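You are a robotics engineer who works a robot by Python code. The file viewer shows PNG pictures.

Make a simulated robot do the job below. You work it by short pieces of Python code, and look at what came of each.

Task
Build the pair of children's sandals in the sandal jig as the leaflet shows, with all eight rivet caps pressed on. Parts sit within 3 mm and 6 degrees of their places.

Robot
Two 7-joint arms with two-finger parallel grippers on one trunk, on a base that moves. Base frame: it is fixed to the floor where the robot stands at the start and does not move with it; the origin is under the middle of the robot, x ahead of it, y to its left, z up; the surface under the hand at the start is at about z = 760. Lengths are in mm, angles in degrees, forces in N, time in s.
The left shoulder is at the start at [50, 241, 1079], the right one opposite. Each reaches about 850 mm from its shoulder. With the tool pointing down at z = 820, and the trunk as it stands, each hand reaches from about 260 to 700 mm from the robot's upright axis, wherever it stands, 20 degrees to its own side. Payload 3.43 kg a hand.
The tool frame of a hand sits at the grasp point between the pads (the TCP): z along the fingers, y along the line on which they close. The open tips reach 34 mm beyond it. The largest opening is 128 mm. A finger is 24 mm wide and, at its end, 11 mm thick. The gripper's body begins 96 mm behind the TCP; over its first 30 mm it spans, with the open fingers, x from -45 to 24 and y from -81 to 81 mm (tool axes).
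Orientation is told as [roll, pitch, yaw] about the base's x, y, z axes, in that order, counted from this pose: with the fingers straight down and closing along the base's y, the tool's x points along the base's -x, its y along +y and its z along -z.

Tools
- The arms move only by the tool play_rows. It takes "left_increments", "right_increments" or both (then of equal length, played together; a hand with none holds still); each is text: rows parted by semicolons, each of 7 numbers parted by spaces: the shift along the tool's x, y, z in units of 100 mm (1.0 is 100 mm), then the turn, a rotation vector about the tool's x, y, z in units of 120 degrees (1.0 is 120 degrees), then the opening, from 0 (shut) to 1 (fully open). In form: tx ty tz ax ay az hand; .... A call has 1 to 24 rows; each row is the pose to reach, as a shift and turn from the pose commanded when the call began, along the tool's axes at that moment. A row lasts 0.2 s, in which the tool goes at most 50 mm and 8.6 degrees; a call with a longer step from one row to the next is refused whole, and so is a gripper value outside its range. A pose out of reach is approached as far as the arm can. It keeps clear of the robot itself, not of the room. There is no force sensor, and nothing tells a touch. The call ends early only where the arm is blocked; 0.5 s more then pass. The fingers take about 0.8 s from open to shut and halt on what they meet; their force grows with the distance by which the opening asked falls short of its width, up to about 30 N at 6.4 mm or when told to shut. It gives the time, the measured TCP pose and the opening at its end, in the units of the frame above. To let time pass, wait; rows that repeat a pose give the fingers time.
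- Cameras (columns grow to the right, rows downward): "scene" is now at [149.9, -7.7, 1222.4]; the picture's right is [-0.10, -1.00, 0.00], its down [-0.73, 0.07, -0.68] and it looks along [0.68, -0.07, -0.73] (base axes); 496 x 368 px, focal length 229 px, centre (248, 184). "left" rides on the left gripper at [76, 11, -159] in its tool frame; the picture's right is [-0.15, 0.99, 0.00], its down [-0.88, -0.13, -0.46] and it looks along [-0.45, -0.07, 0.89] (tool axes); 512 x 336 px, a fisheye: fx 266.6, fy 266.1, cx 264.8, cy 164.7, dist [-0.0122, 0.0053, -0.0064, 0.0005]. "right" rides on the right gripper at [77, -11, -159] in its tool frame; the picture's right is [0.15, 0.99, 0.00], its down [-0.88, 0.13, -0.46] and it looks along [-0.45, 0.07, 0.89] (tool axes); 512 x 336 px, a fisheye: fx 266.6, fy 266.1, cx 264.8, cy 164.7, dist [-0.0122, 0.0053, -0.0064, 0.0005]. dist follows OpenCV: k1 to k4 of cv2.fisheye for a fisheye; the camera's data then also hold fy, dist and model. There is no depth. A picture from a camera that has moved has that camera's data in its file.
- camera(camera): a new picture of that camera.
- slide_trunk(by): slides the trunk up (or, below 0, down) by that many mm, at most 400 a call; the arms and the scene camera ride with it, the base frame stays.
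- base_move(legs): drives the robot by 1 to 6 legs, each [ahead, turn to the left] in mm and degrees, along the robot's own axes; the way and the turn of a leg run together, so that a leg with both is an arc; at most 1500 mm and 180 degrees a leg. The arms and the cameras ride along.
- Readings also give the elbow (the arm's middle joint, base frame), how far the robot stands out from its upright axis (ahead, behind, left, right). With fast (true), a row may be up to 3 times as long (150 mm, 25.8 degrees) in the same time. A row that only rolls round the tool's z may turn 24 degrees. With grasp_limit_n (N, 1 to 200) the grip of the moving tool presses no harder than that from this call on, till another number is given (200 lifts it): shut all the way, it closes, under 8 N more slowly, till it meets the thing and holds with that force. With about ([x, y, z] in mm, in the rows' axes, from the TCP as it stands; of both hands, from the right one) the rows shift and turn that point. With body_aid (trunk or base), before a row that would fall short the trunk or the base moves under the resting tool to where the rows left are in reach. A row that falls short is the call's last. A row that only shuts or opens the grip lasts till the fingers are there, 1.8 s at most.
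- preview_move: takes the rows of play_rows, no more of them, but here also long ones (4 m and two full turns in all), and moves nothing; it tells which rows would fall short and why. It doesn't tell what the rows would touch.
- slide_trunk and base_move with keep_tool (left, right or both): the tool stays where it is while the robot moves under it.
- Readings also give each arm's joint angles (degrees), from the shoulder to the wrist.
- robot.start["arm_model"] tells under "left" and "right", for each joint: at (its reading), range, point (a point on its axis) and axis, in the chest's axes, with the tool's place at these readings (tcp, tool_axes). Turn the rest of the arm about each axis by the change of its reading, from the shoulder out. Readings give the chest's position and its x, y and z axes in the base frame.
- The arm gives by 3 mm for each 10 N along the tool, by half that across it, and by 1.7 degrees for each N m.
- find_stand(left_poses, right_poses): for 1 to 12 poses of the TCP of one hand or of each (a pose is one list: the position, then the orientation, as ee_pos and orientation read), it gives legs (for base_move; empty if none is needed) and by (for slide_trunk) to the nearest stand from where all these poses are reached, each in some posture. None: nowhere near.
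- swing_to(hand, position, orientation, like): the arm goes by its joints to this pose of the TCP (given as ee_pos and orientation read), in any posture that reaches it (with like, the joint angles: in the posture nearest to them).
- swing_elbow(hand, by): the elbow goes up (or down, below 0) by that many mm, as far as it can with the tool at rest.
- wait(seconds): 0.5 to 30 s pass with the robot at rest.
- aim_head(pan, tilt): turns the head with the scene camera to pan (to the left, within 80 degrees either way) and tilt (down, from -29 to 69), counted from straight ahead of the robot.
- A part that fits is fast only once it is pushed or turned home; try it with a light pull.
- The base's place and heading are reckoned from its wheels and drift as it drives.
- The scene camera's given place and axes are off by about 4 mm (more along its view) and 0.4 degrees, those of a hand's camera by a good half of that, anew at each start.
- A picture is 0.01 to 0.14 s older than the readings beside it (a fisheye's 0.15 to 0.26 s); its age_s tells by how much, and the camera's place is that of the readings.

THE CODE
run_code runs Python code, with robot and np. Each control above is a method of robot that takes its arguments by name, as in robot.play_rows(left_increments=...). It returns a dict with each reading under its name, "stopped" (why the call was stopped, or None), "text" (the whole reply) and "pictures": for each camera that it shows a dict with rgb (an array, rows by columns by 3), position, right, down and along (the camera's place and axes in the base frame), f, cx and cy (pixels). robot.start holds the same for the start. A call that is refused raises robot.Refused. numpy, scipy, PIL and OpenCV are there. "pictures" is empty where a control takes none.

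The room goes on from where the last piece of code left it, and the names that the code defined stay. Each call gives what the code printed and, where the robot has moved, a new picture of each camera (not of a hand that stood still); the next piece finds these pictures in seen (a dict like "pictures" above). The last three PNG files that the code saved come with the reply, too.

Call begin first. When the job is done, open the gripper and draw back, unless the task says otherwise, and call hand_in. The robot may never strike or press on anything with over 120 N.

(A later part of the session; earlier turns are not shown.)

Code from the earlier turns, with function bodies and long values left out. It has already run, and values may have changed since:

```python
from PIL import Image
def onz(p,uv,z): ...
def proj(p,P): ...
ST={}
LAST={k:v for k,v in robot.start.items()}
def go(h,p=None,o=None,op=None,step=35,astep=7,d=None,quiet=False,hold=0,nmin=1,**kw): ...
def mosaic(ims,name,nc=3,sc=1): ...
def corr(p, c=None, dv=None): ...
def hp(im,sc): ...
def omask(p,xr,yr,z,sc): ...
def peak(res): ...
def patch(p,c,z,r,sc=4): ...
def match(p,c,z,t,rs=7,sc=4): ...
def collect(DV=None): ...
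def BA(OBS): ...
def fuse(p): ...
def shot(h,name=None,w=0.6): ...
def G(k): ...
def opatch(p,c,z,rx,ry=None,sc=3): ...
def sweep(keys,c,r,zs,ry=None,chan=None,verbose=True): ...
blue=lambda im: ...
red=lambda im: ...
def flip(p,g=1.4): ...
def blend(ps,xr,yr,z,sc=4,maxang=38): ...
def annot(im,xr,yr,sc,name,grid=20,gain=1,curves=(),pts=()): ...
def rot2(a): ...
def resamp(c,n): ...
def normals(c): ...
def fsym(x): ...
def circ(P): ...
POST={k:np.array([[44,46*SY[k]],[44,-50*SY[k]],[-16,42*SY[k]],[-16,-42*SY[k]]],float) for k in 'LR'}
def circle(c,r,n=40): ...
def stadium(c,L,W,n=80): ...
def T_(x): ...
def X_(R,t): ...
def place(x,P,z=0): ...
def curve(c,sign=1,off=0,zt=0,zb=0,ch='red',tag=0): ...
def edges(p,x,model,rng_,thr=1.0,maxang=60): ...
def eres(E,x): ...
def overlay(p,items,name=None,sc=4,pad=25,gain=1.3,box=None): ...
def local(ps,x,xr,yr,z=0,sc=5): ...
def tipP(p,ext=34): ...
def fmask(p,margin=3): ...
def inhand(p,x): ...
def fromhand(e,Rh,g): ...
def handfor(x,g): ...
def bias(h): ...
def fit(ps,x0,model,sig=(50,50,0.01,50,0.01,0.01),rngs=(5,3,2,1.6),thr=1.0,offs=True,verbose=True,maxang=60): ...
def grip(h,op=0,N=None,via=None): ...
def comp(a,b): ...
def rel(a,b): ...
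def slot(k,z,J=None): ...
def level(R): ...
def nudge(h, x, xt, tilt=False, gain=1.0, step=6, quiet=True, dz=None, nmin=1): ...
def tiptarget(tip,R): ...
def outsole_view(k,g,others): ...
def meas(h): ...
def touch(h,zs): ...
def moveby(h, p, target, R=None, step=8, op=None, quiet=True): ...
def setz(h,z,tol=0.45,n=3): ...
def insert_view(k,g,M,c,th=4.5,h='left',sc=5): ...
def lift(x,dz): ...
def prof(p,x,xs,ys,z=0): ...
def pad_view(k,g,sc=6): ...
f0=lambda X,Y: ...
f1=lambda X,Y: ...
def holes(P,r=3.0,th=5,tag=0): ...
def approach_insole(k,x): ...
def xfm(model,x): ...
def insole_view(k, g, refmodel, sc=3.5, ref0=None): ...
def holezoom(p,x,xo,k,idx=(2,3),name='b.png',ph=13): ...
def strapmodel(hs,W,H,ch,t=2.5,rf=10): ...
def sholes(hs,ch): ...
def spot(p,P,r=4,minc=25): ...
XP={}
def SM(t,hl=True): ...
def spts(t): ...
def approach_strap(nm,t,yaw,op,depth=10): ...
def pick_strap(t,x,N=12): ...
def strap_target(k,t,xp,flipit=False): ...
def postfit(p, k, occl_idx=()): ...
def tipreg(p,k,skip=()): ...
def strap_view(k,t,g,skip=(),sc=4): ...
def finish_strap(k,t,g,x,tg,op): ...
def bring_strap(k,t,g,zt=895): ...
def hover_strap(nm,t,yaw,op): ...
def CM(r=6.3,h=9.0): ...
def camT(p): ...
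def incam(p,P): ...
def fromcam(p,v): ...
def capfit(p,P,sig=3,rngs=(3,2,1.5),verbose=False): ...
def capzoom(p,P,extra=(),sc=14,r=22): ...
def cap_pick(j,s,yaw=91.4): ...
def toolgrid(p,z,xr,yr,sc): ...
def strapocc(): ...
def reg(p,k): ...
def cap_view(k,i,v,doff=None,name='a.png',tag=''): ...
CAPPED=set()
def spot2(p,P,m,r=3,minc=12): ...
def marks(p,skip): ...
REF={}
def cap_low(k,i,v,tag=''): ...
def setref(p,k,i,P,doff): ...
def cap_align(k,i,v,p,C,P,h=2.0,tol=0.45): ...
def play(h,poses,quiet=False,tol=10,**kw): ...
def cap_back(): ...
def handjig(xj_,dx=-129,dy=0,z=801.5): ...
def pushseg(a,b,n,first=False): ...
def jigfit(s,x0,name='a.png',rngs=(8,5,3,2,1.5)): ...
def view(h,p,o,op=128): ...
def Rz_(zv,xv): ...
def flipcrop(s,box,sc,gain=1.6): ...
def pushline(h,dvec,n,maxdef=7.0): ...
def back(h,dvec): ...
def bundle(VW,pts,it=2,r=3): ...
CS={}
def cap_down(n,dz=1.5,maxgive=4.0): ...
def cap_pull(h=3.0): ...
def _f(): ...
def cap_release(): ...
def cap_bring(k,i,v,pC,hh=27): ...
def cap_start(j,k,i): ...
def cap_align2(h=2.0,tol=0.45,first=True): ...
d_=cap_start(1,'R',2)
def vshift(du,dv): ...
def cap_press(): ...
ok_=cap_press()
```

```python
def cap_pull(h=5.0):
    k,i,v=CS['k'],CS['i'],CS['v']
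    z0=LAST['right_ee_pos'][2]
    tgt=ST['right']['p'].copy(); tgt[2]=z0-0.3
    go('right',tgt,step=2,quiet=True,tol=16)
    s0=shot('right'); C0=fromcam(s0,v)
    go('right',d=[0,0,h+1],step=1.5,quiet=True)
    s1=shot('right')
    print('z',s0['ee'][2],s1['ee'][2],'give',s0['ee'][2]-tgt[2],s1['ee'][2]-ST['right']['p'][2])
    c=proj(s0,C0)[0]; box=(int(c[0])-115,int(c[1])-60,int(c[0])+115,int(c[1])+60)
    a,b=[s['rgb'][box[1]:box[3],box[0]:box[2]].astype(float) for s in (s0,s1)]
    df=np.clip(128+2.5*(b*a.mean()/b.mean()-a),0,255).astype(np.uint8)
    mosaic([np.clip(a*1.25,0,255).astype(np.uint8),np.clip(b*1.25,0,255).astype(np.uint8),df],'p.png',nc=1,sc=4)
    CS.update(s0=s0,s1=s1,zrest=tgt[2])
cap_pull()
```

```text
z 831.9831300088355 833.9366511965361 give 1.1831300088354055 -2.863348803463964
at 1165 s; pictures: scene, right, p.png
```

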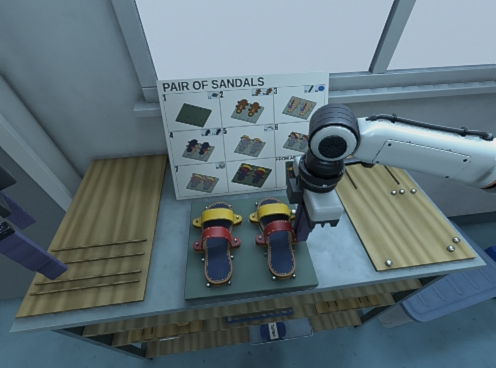

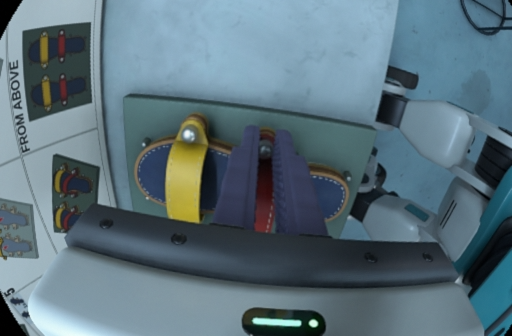

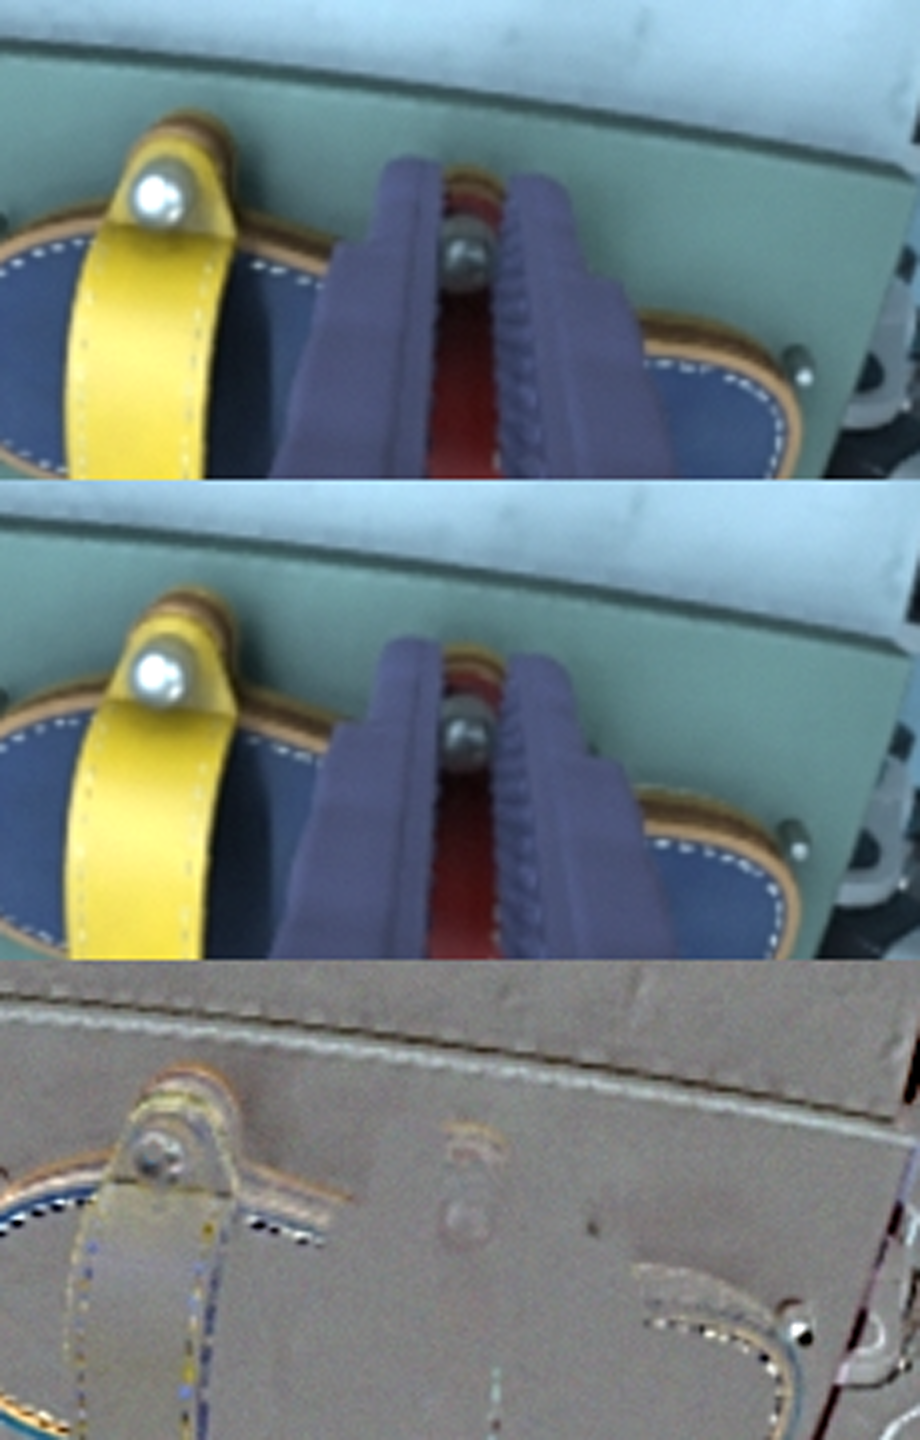

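```python
def upd_xp(s,k):
    xb,n_=reg(s,k); print('sandal',k,'blue fit',xb[:4],'stored',XP[k][:4],n_)
s_=cap_release(); import shutil; shutil.copy('a.png','r.png'); upd_xp(s_,'R')
d_=cap_start(0,'R',1)
mosaic([np.array(Image.open('r.png')),np.array(Image.open('b.png')),np.array(Image.open('c.png'))[:,:640]],'a.png',nc=1,sc=0.7)
```

```text
down z 832.7000584480863 give 3.90005844808627
right opening 21.9
cap at [ 474.19 -132.59  796.5 ] post [ 475.   -134.14  796.5 ]
right opening 100.0
sandal R blue fit [490.07 -93.29 803.01  -0.54] stored [490.25 -90.79 803.     0.2 ] 52
z 805.9486036930374
open [ 4.51  1.08 36.36]
right opening 11.7
opening 11.7 z at grip 804.8740590593762
spot [-0.82  0.58  0.  ] strength 60
high cap-post [-0.78  0.49 33.94] cap-stored [-0.4  -0.45 34.37] n 124 dz -0.8 ee [533.72 -36.41 872.67] open 11.7
marks [2, 3, 5, 7, 9, 11, ('R', 3)]
at 1188 s; pictures: scene, right, b.png, c.png, a.png
```

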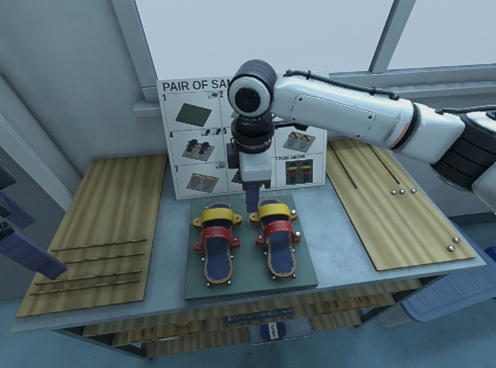

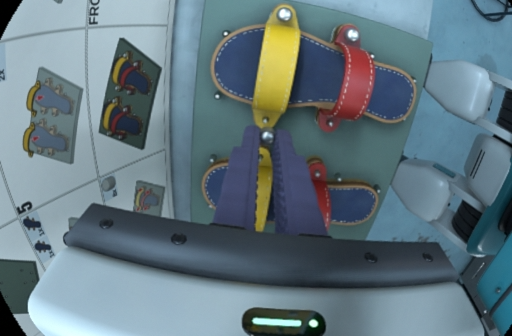

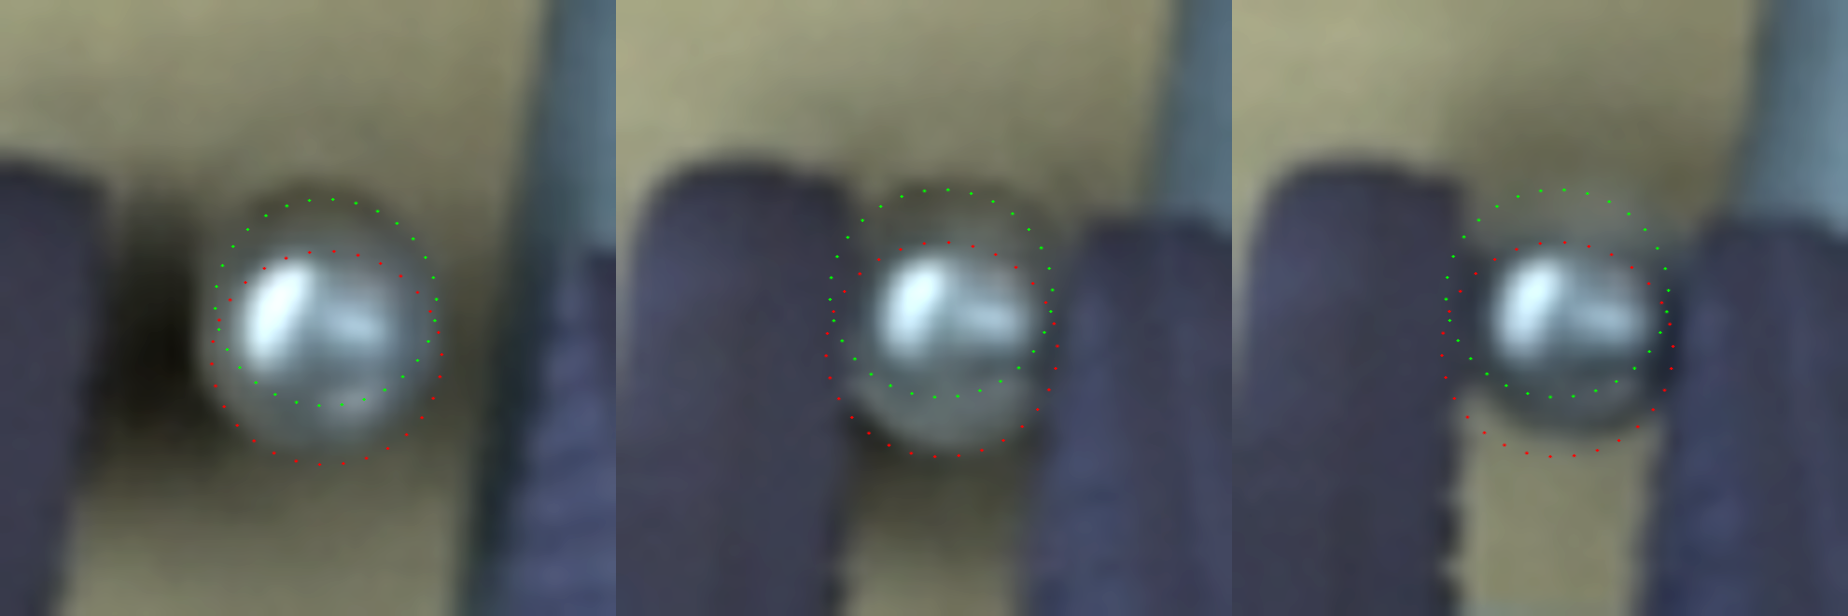

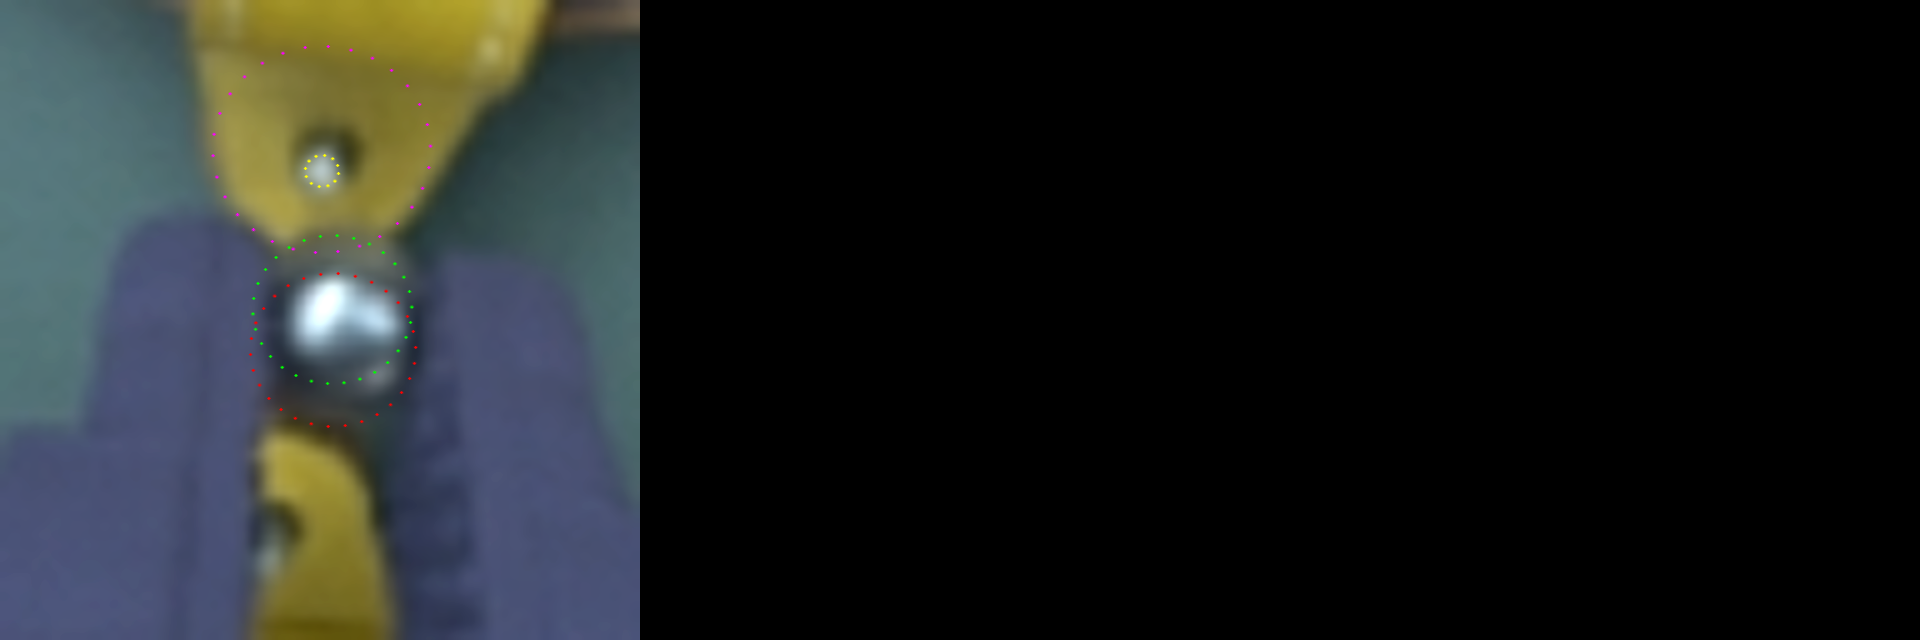

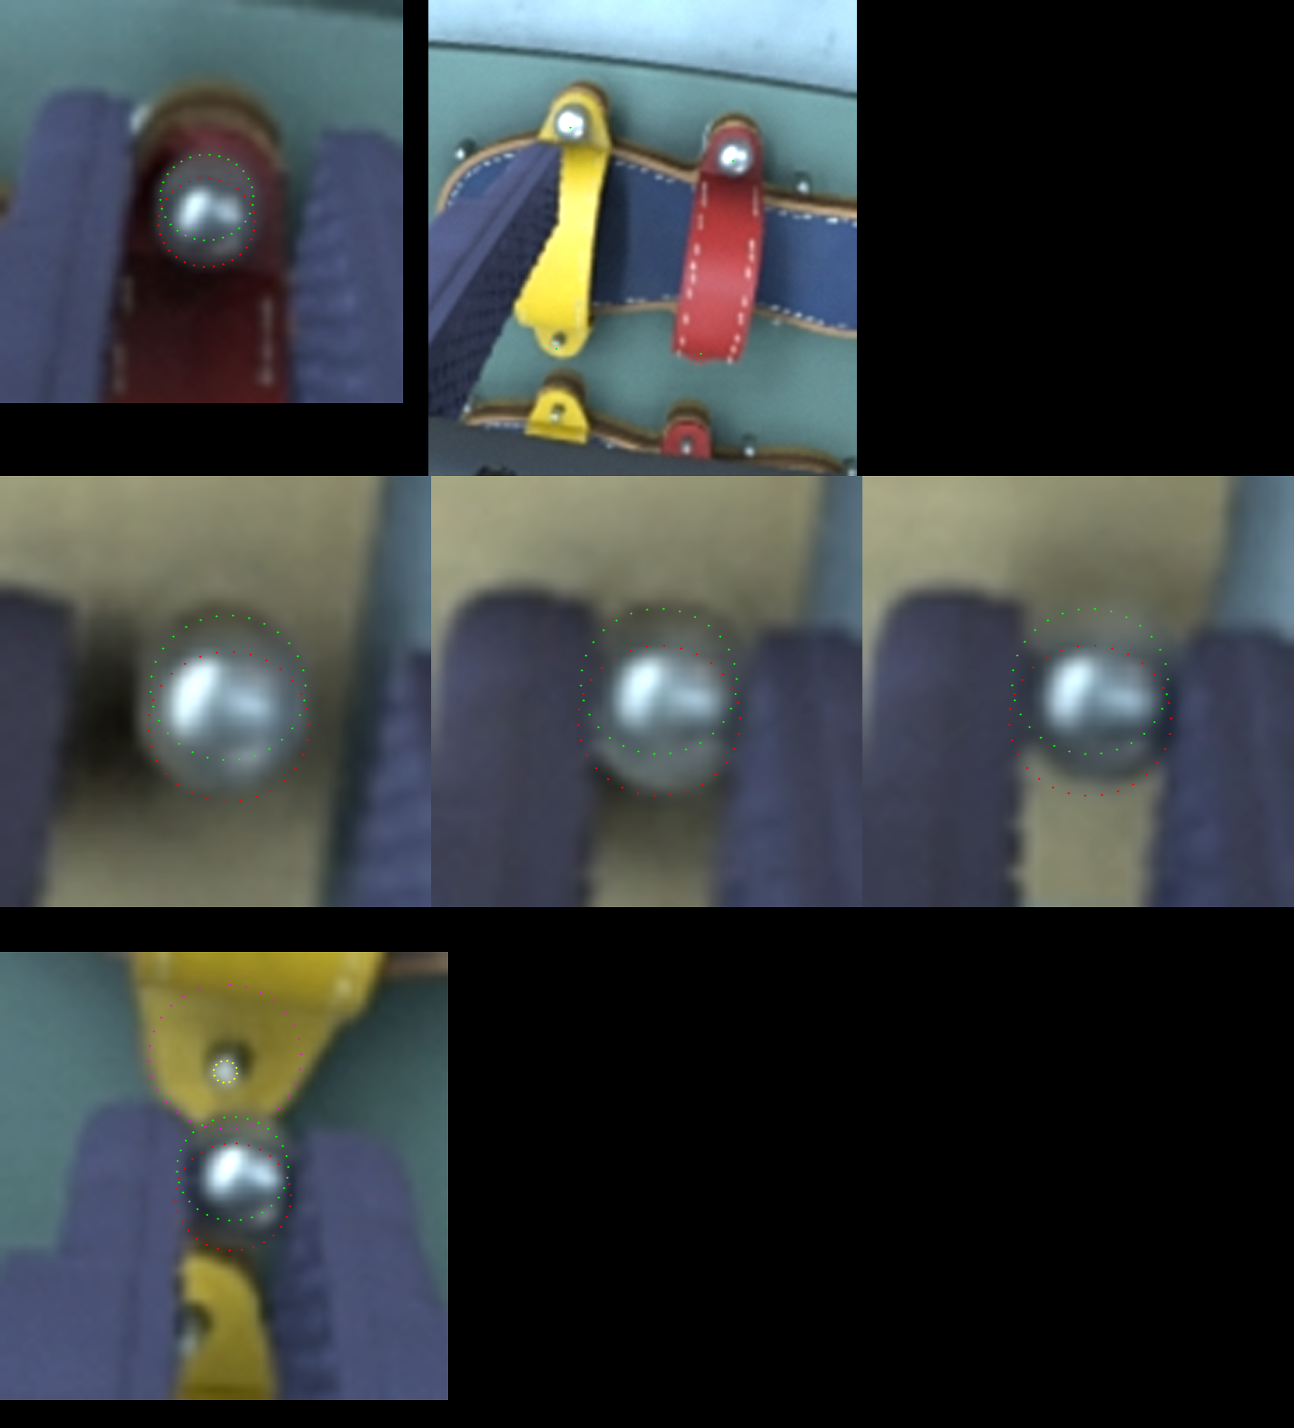

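```python
def cap_finish(du,dv):
    vshift(du,dv); cap_align2(); shutil.copy('a.png','b.png')
    e=CS['P']-CS['C']
    if np.hypot(*e[:2])>0.8: print('not aligned'); return
    ok=cap_press()
    if ok: cap_pull(3.5)
cap_finish(0.5,-1.2)
```

```text
cap model moved [-0.22 -1.05  0.  ]
low cap-post [-0.15 -0.37  4.91] | marks [-0.15 -0.27] 7 [0.46 0.4 ] blue [-0.26 -0.23] stored [ 0.07 -1.02] dz -0.2 z 843.3
low cap-post [-0.16 -0.16  1.5 ] | marks [-0.08 -0.15] 7 [0.28 0.86] blue [-0.18 -0.17] stored [-0.42 -0.19] dz -0.8 z 839.9
capz 802.92 give -0.94 xy [-0.08 -0.74] open 11.7
capz 801.43 give -0.89 xy [ 0.43 -0.26] open 11.7
capz 799.92 give -0.84 xy [ 0.7 -1.2] open 11.7
capz 798.75 give -0.49 xy [ 1.12 -0.41] open 11.7
capz 797.08 give -0.74 xy [ 0.56 -0.26] open 11.7
capz 797.12 give 0.69 xy [ 0.53 -0.18] open 11.7
capz 797.51 give 2.64 xy [ 0.1 -0.2] open 11.7
capz 797.48 give 4.14 xy [ 0.09 -0.2 ] open 11.7
capz 797.46 give 5.64 xy [ 0.13 -0.16] open 11.7
capz 797.21 give 6.76 xy [0.12 0.03] open 11.6
capz 796.34 give 7.46 xy [ 0.49 -0.13] open 11.6
z 832.5937812398723 835.5202074355531 give 0.8937812398722826 -0.6797925644469842
at 1204 s; pictures: scene, right, b.png, a.png, p.png
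```

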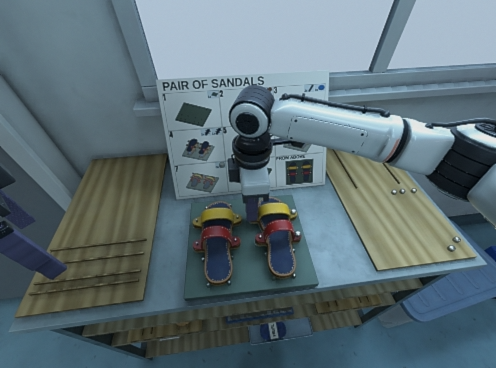

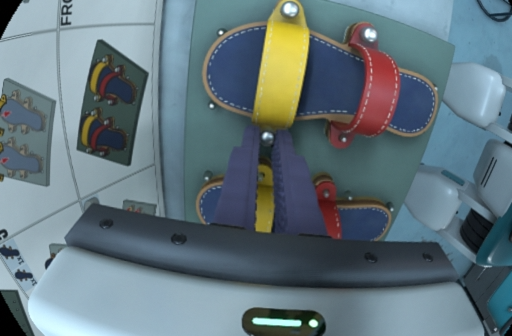

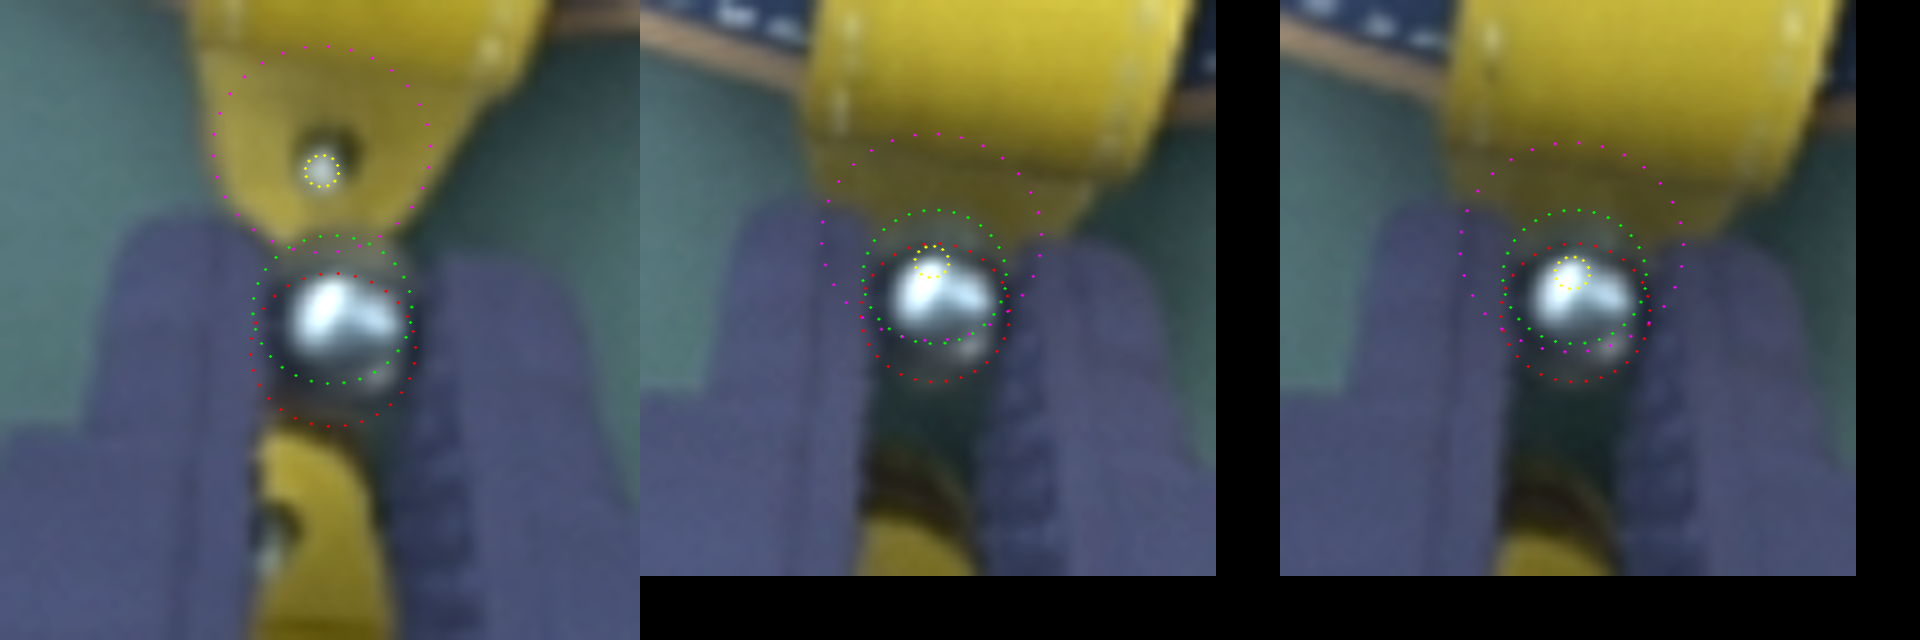

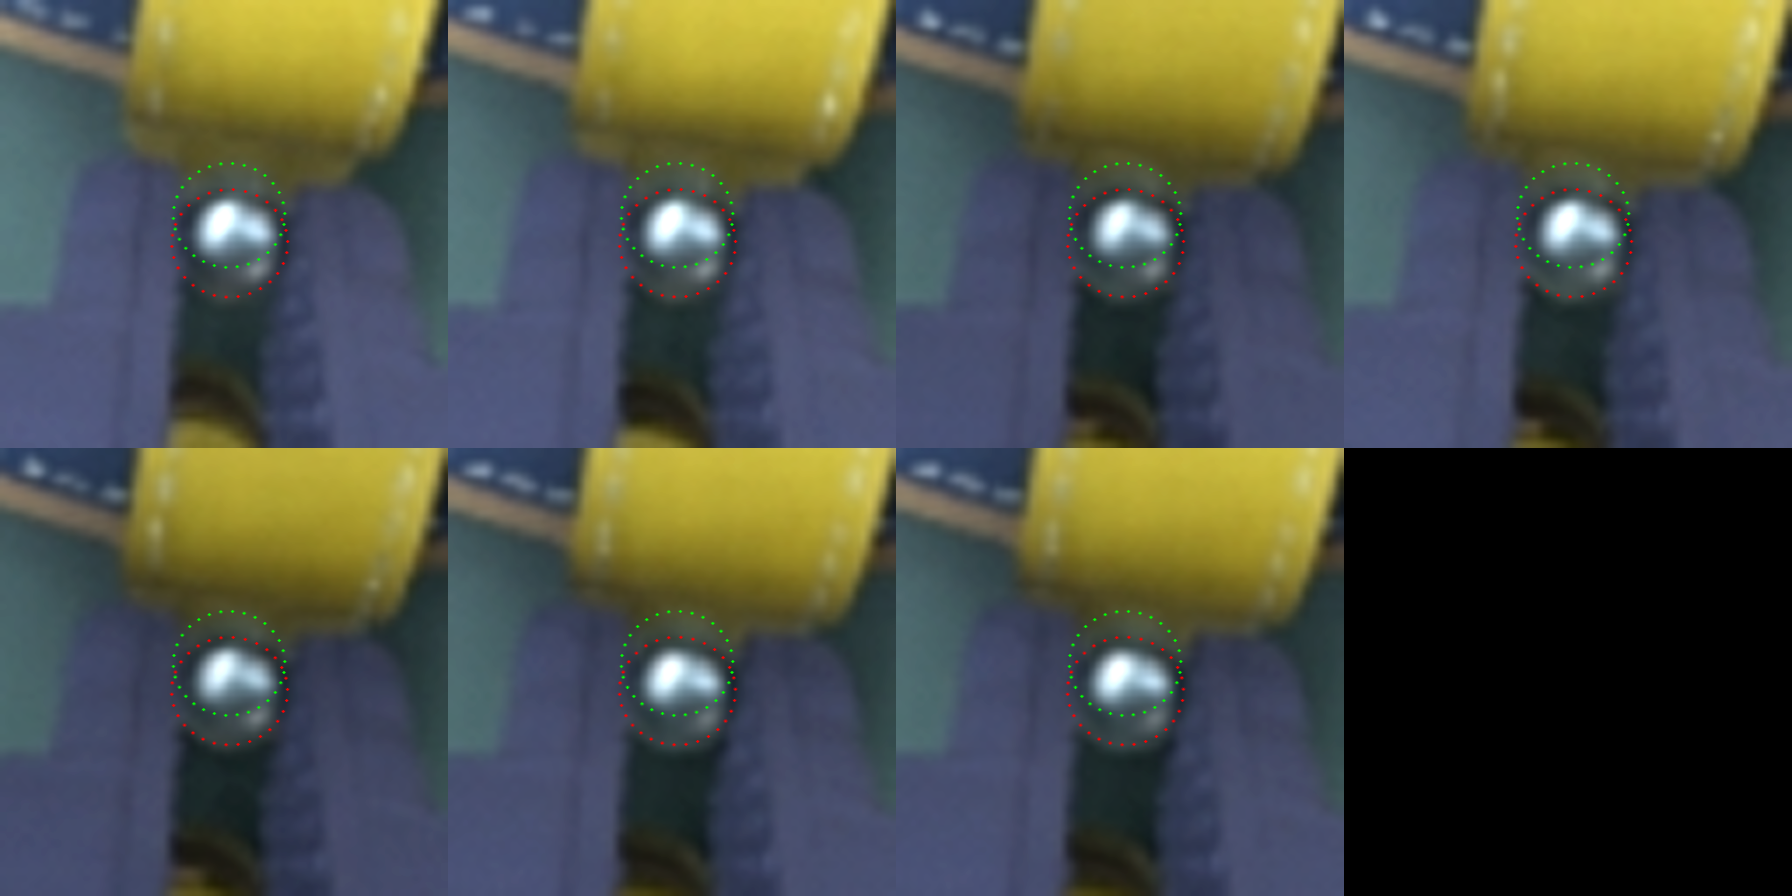

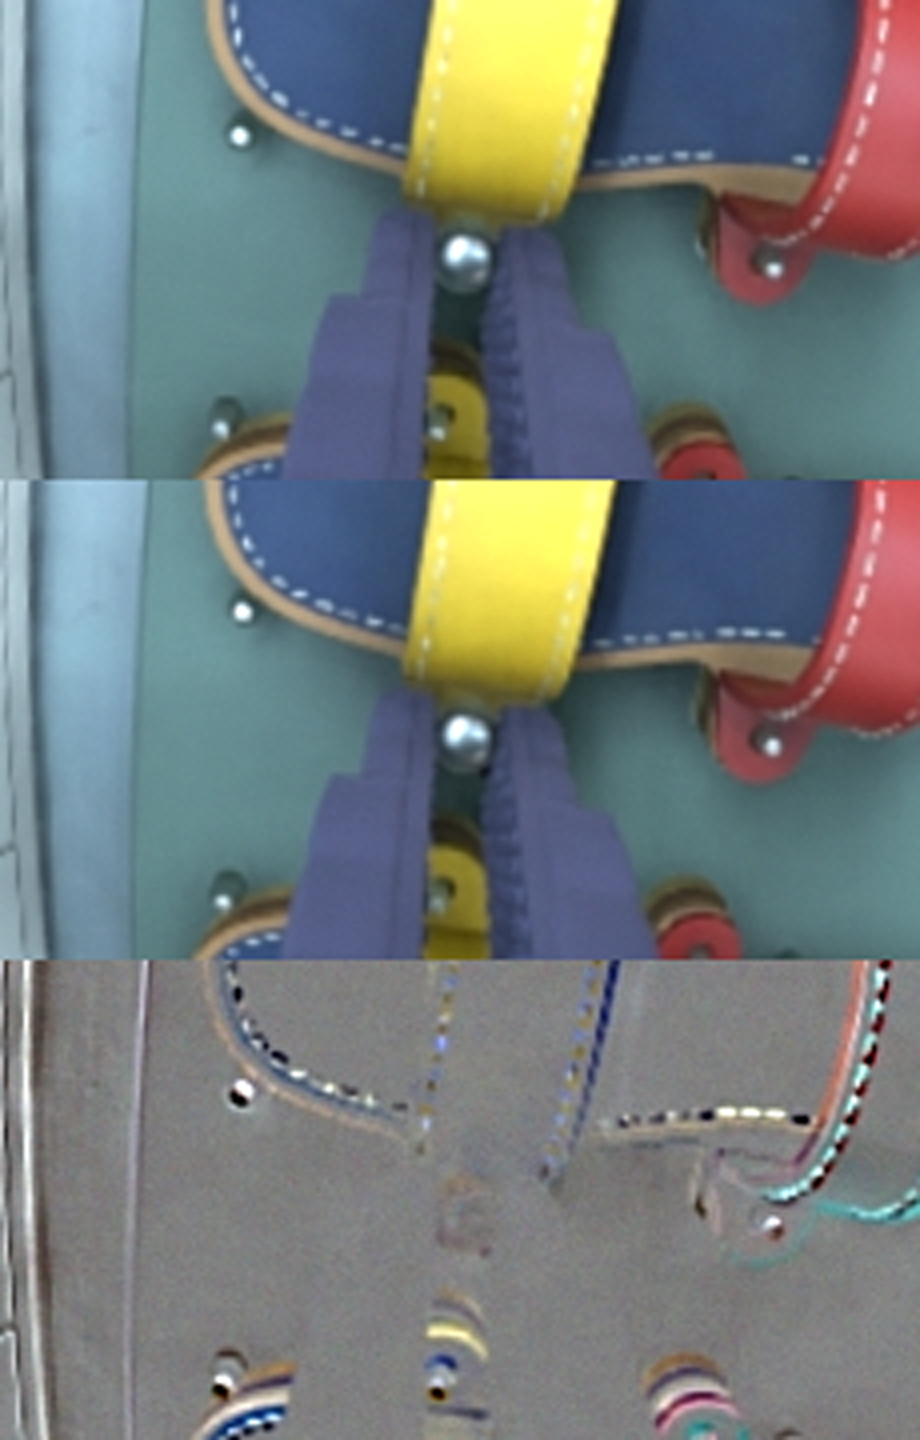

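```python
def nxt(j,k,i):
    s=cap_release(); r=np.array(Image.open('a.png'))
    d=cap_start(j,k,i)
    b=np.array(Image.open('b.png')); c=np.array(Image.open('c.png'))[:,:640]
    Image.fromarray(r).save('r.png'); mosaic([b[:,:616],b[:,1232:],c],'b.png',nc=3); Image.fromarray(r).save('a.png')
    import os
    for f in ('c.png','r.png'): os.remove(f)
nxt(3,'R',3)
```

```text
down z 832.8000000000001 give 3.1000000000000227
right opening 21.4
cap at [534.51 -40.54 796.5 ] post [534.21 -41.6  796.5 ]
right opening 99.3
z 806.1599824191239
open [ 5.3   0.52 36.56]
right opening 11.9
opening 11.9 z at grip 806.1599824191239
spot [-0.14  0.15  0.  ] strength 56
high cap-post [-0.69  0.96 33.13] cap-stored [-0.26 -0.09 32.98] n 132 dz -1.2 ee [474.07 -43.7  872.62] open 11.9
marks [0, 1, 2, 3, 6, 7, 9, 10, 11, ('L', 1)]
at 1229 s; pictures: scene, right, b.png, a.png
```

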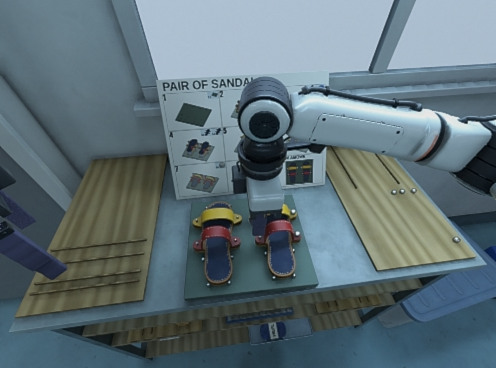

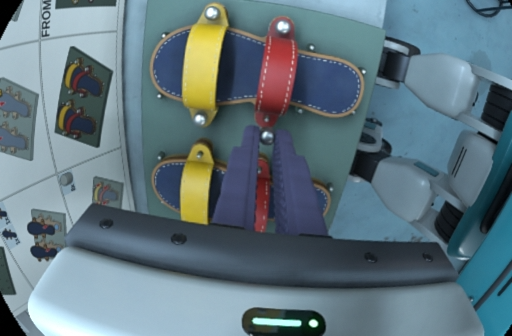

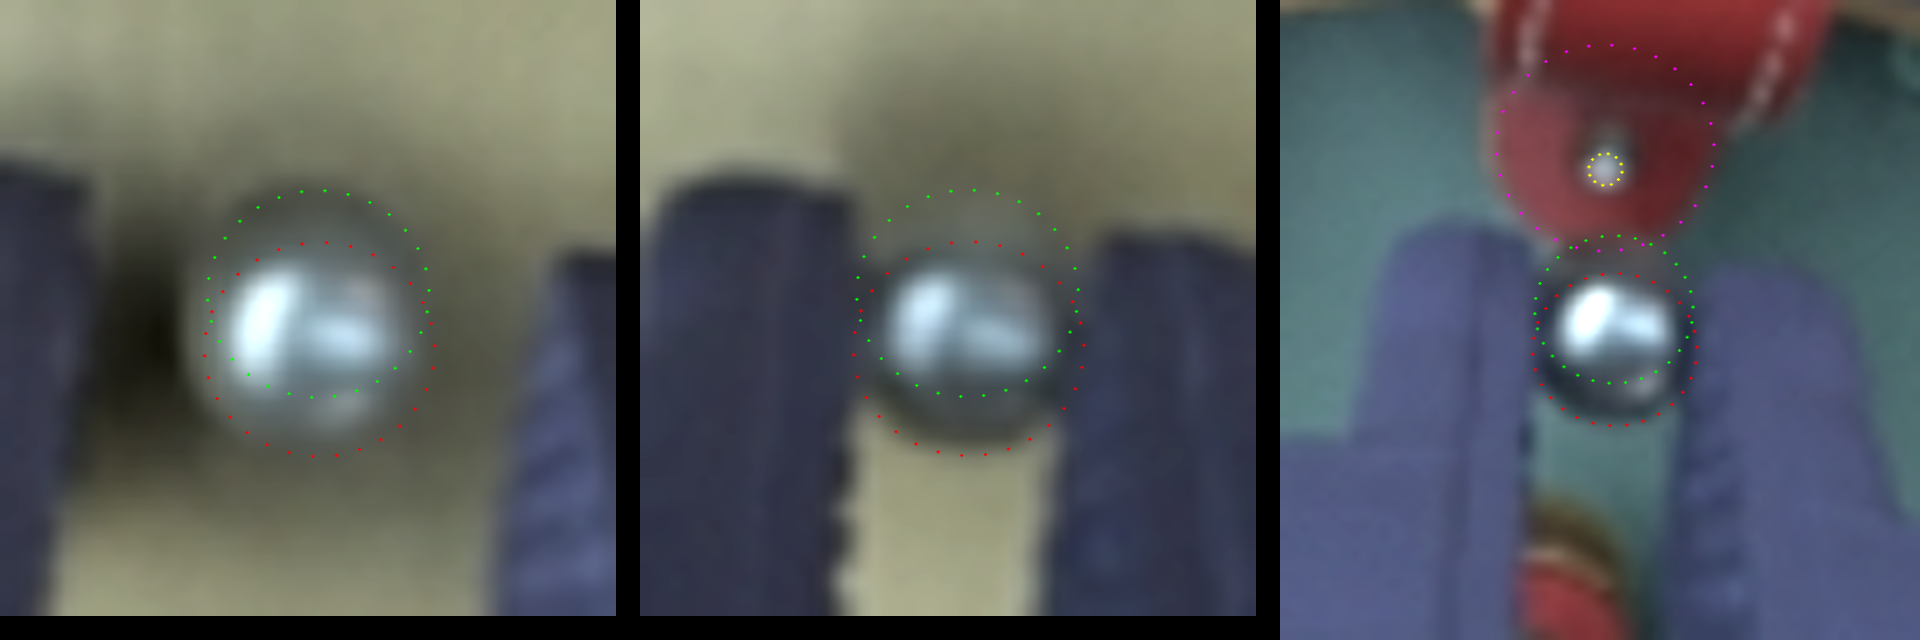

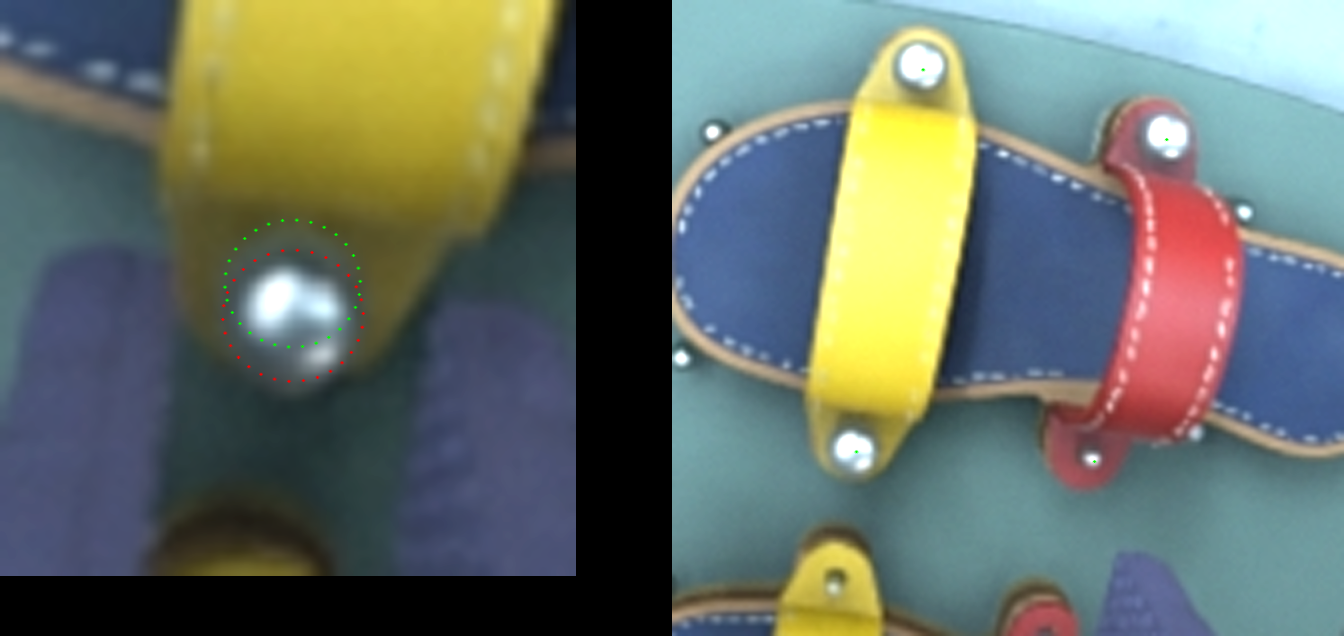

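```python
_cf=cap_finish
def cap_finish(du,dv):
    vshift(du,dv); cap_align2(); al=np.array(Image.open('a.png'))
    e=CS['P']-CS['C']
    if np.hypot(*e[:2])>0.8: print('not aligned'); return
    ok=cap_press()
    if ok: cap_pull(4.0)
cap_finish(0,-0.2)
```

```text
cap model moved [ 0.03 -0.17  0.  ]
low cap-post [0.7  1.02 4.06] | marks [0.83 0.96] 9 [0.13 0.34] blue [0.57 0.95] stored [0.48 1.38] dz -0.9 z 843.8
low cap-post [-0.24 -0.03  2.33] | marks [-0.28 -0.03] 8 [0.16 0.12] blue [-0.41 -0.04] stored [ 0.29 -0.03] dz -0.6 z 842.1
capz 803.93 give -0.48 xy [-0.34  0.12] open 11.9
capz 803.05 give 0.12 xy [-0.88  0.49] open 11.9
capz 800.87 give -0.68 xy [-0.66  1.3 ] open 11.9
capz 799.44 give -0.68 xy [-0.43  0.39] open 11.9
capz 798.35 give -0.18 xy [-0.61  0.92] open 11.9
capz 796.63 give -0.24 xy [-1.5   0.21] open 11.9
capz 796.66 give 1.25 xy [-1.48  0.2 ] open 11.9
capz 796.63 give 2.75 xy [-1.33  0.22] open 11.9
capz 796.63 give 4.24 xy [-1.44  0.19] open 11.9
capz 797.49 give 6.54 xy [-1.42  0.01] open 11.9
capz 796.00 give 6.36 xy [-0.8   1.18] open 11.9
capz 794.42 give 6.28 xy [0.15 1.5 ] open 11.8
z 831.8903187901863 834.5272110814973 give 1.5903187901861884 -0.7727889185027834
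at 1247 s; pictures: scene, right, a.png, p.png
```

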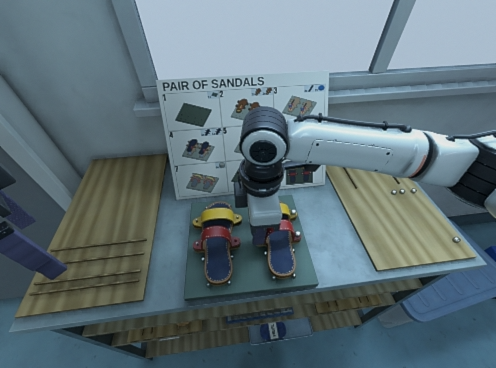

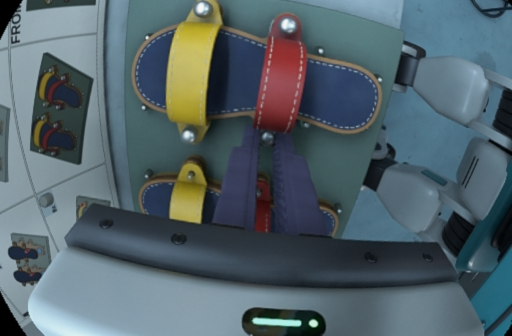

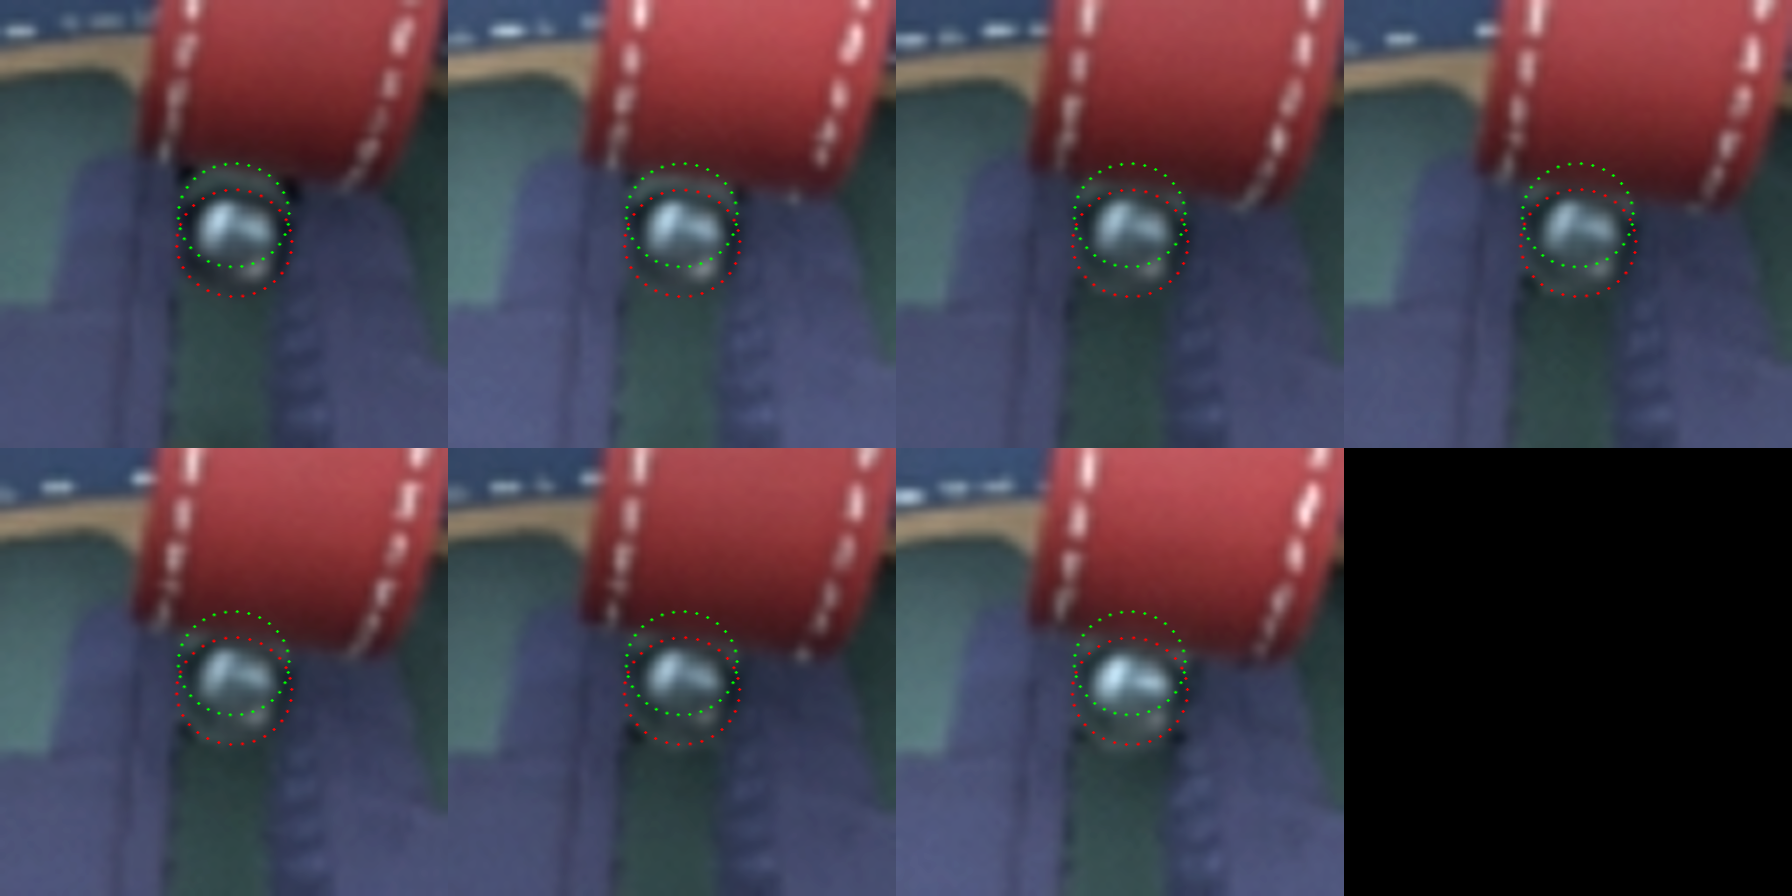

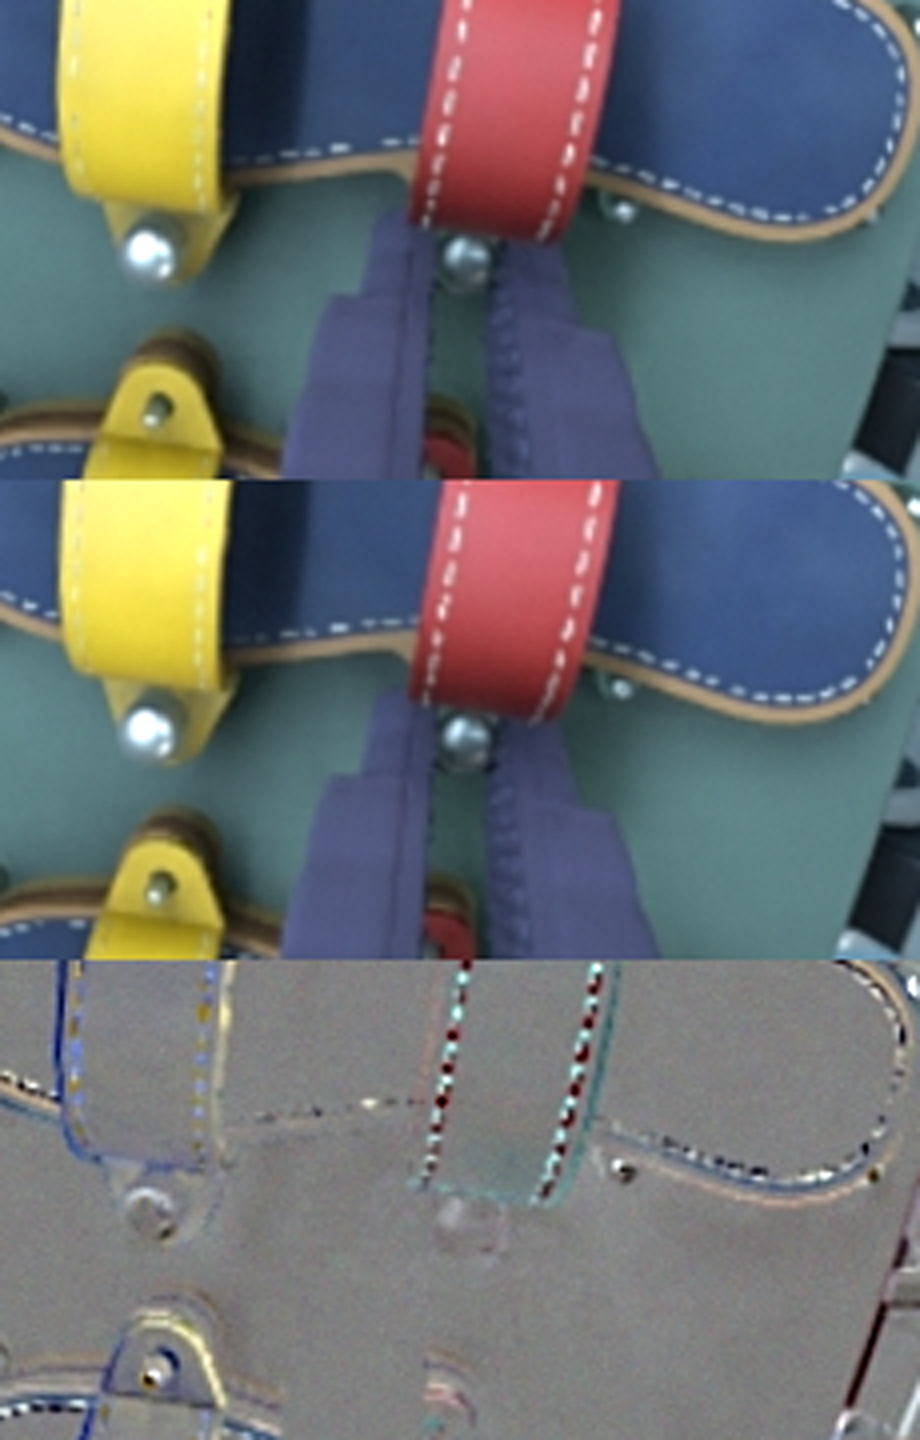

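```python
def cap_pullmore(h=3.0):
    s0=CS['s0']; C0=fromcam(s0,CS['v'])
    go('right',d=[0,0,h],step=1.5,quiet=True)
    s1=shot('right'); print('z',s0['ee'][2],s1['ee'][2],'give',s1['ee'][2]-ST['right']['p'][2])
    c=proj(s0,C0)[0]; box=(int(c[0])-115,int(c[1])-60,int(c[0])+115,int(c[1])+60)
    a,b=[s['rgb'][box[1]:box[3],box[0]:box[2]].astype(float) for s in (s0,s1)]
    df=np.clip(128+2.5*(b*a.mean()/b.mean()-a),0,255).astype(np.uint8)
    mosaic([np.clip(a*1.25,0,255).astype(np.uint8),np.clip(b*1.25,0,255).astype(np.uint8),df],'p.png',nc=1,sc=4)
    CS['s1']=s1
cap_pullmore()
```

```text
z 831.8903187901863 836.7931123671431 give -1.5068876328570013
at 1248 s; pictures: scene, p.png
```

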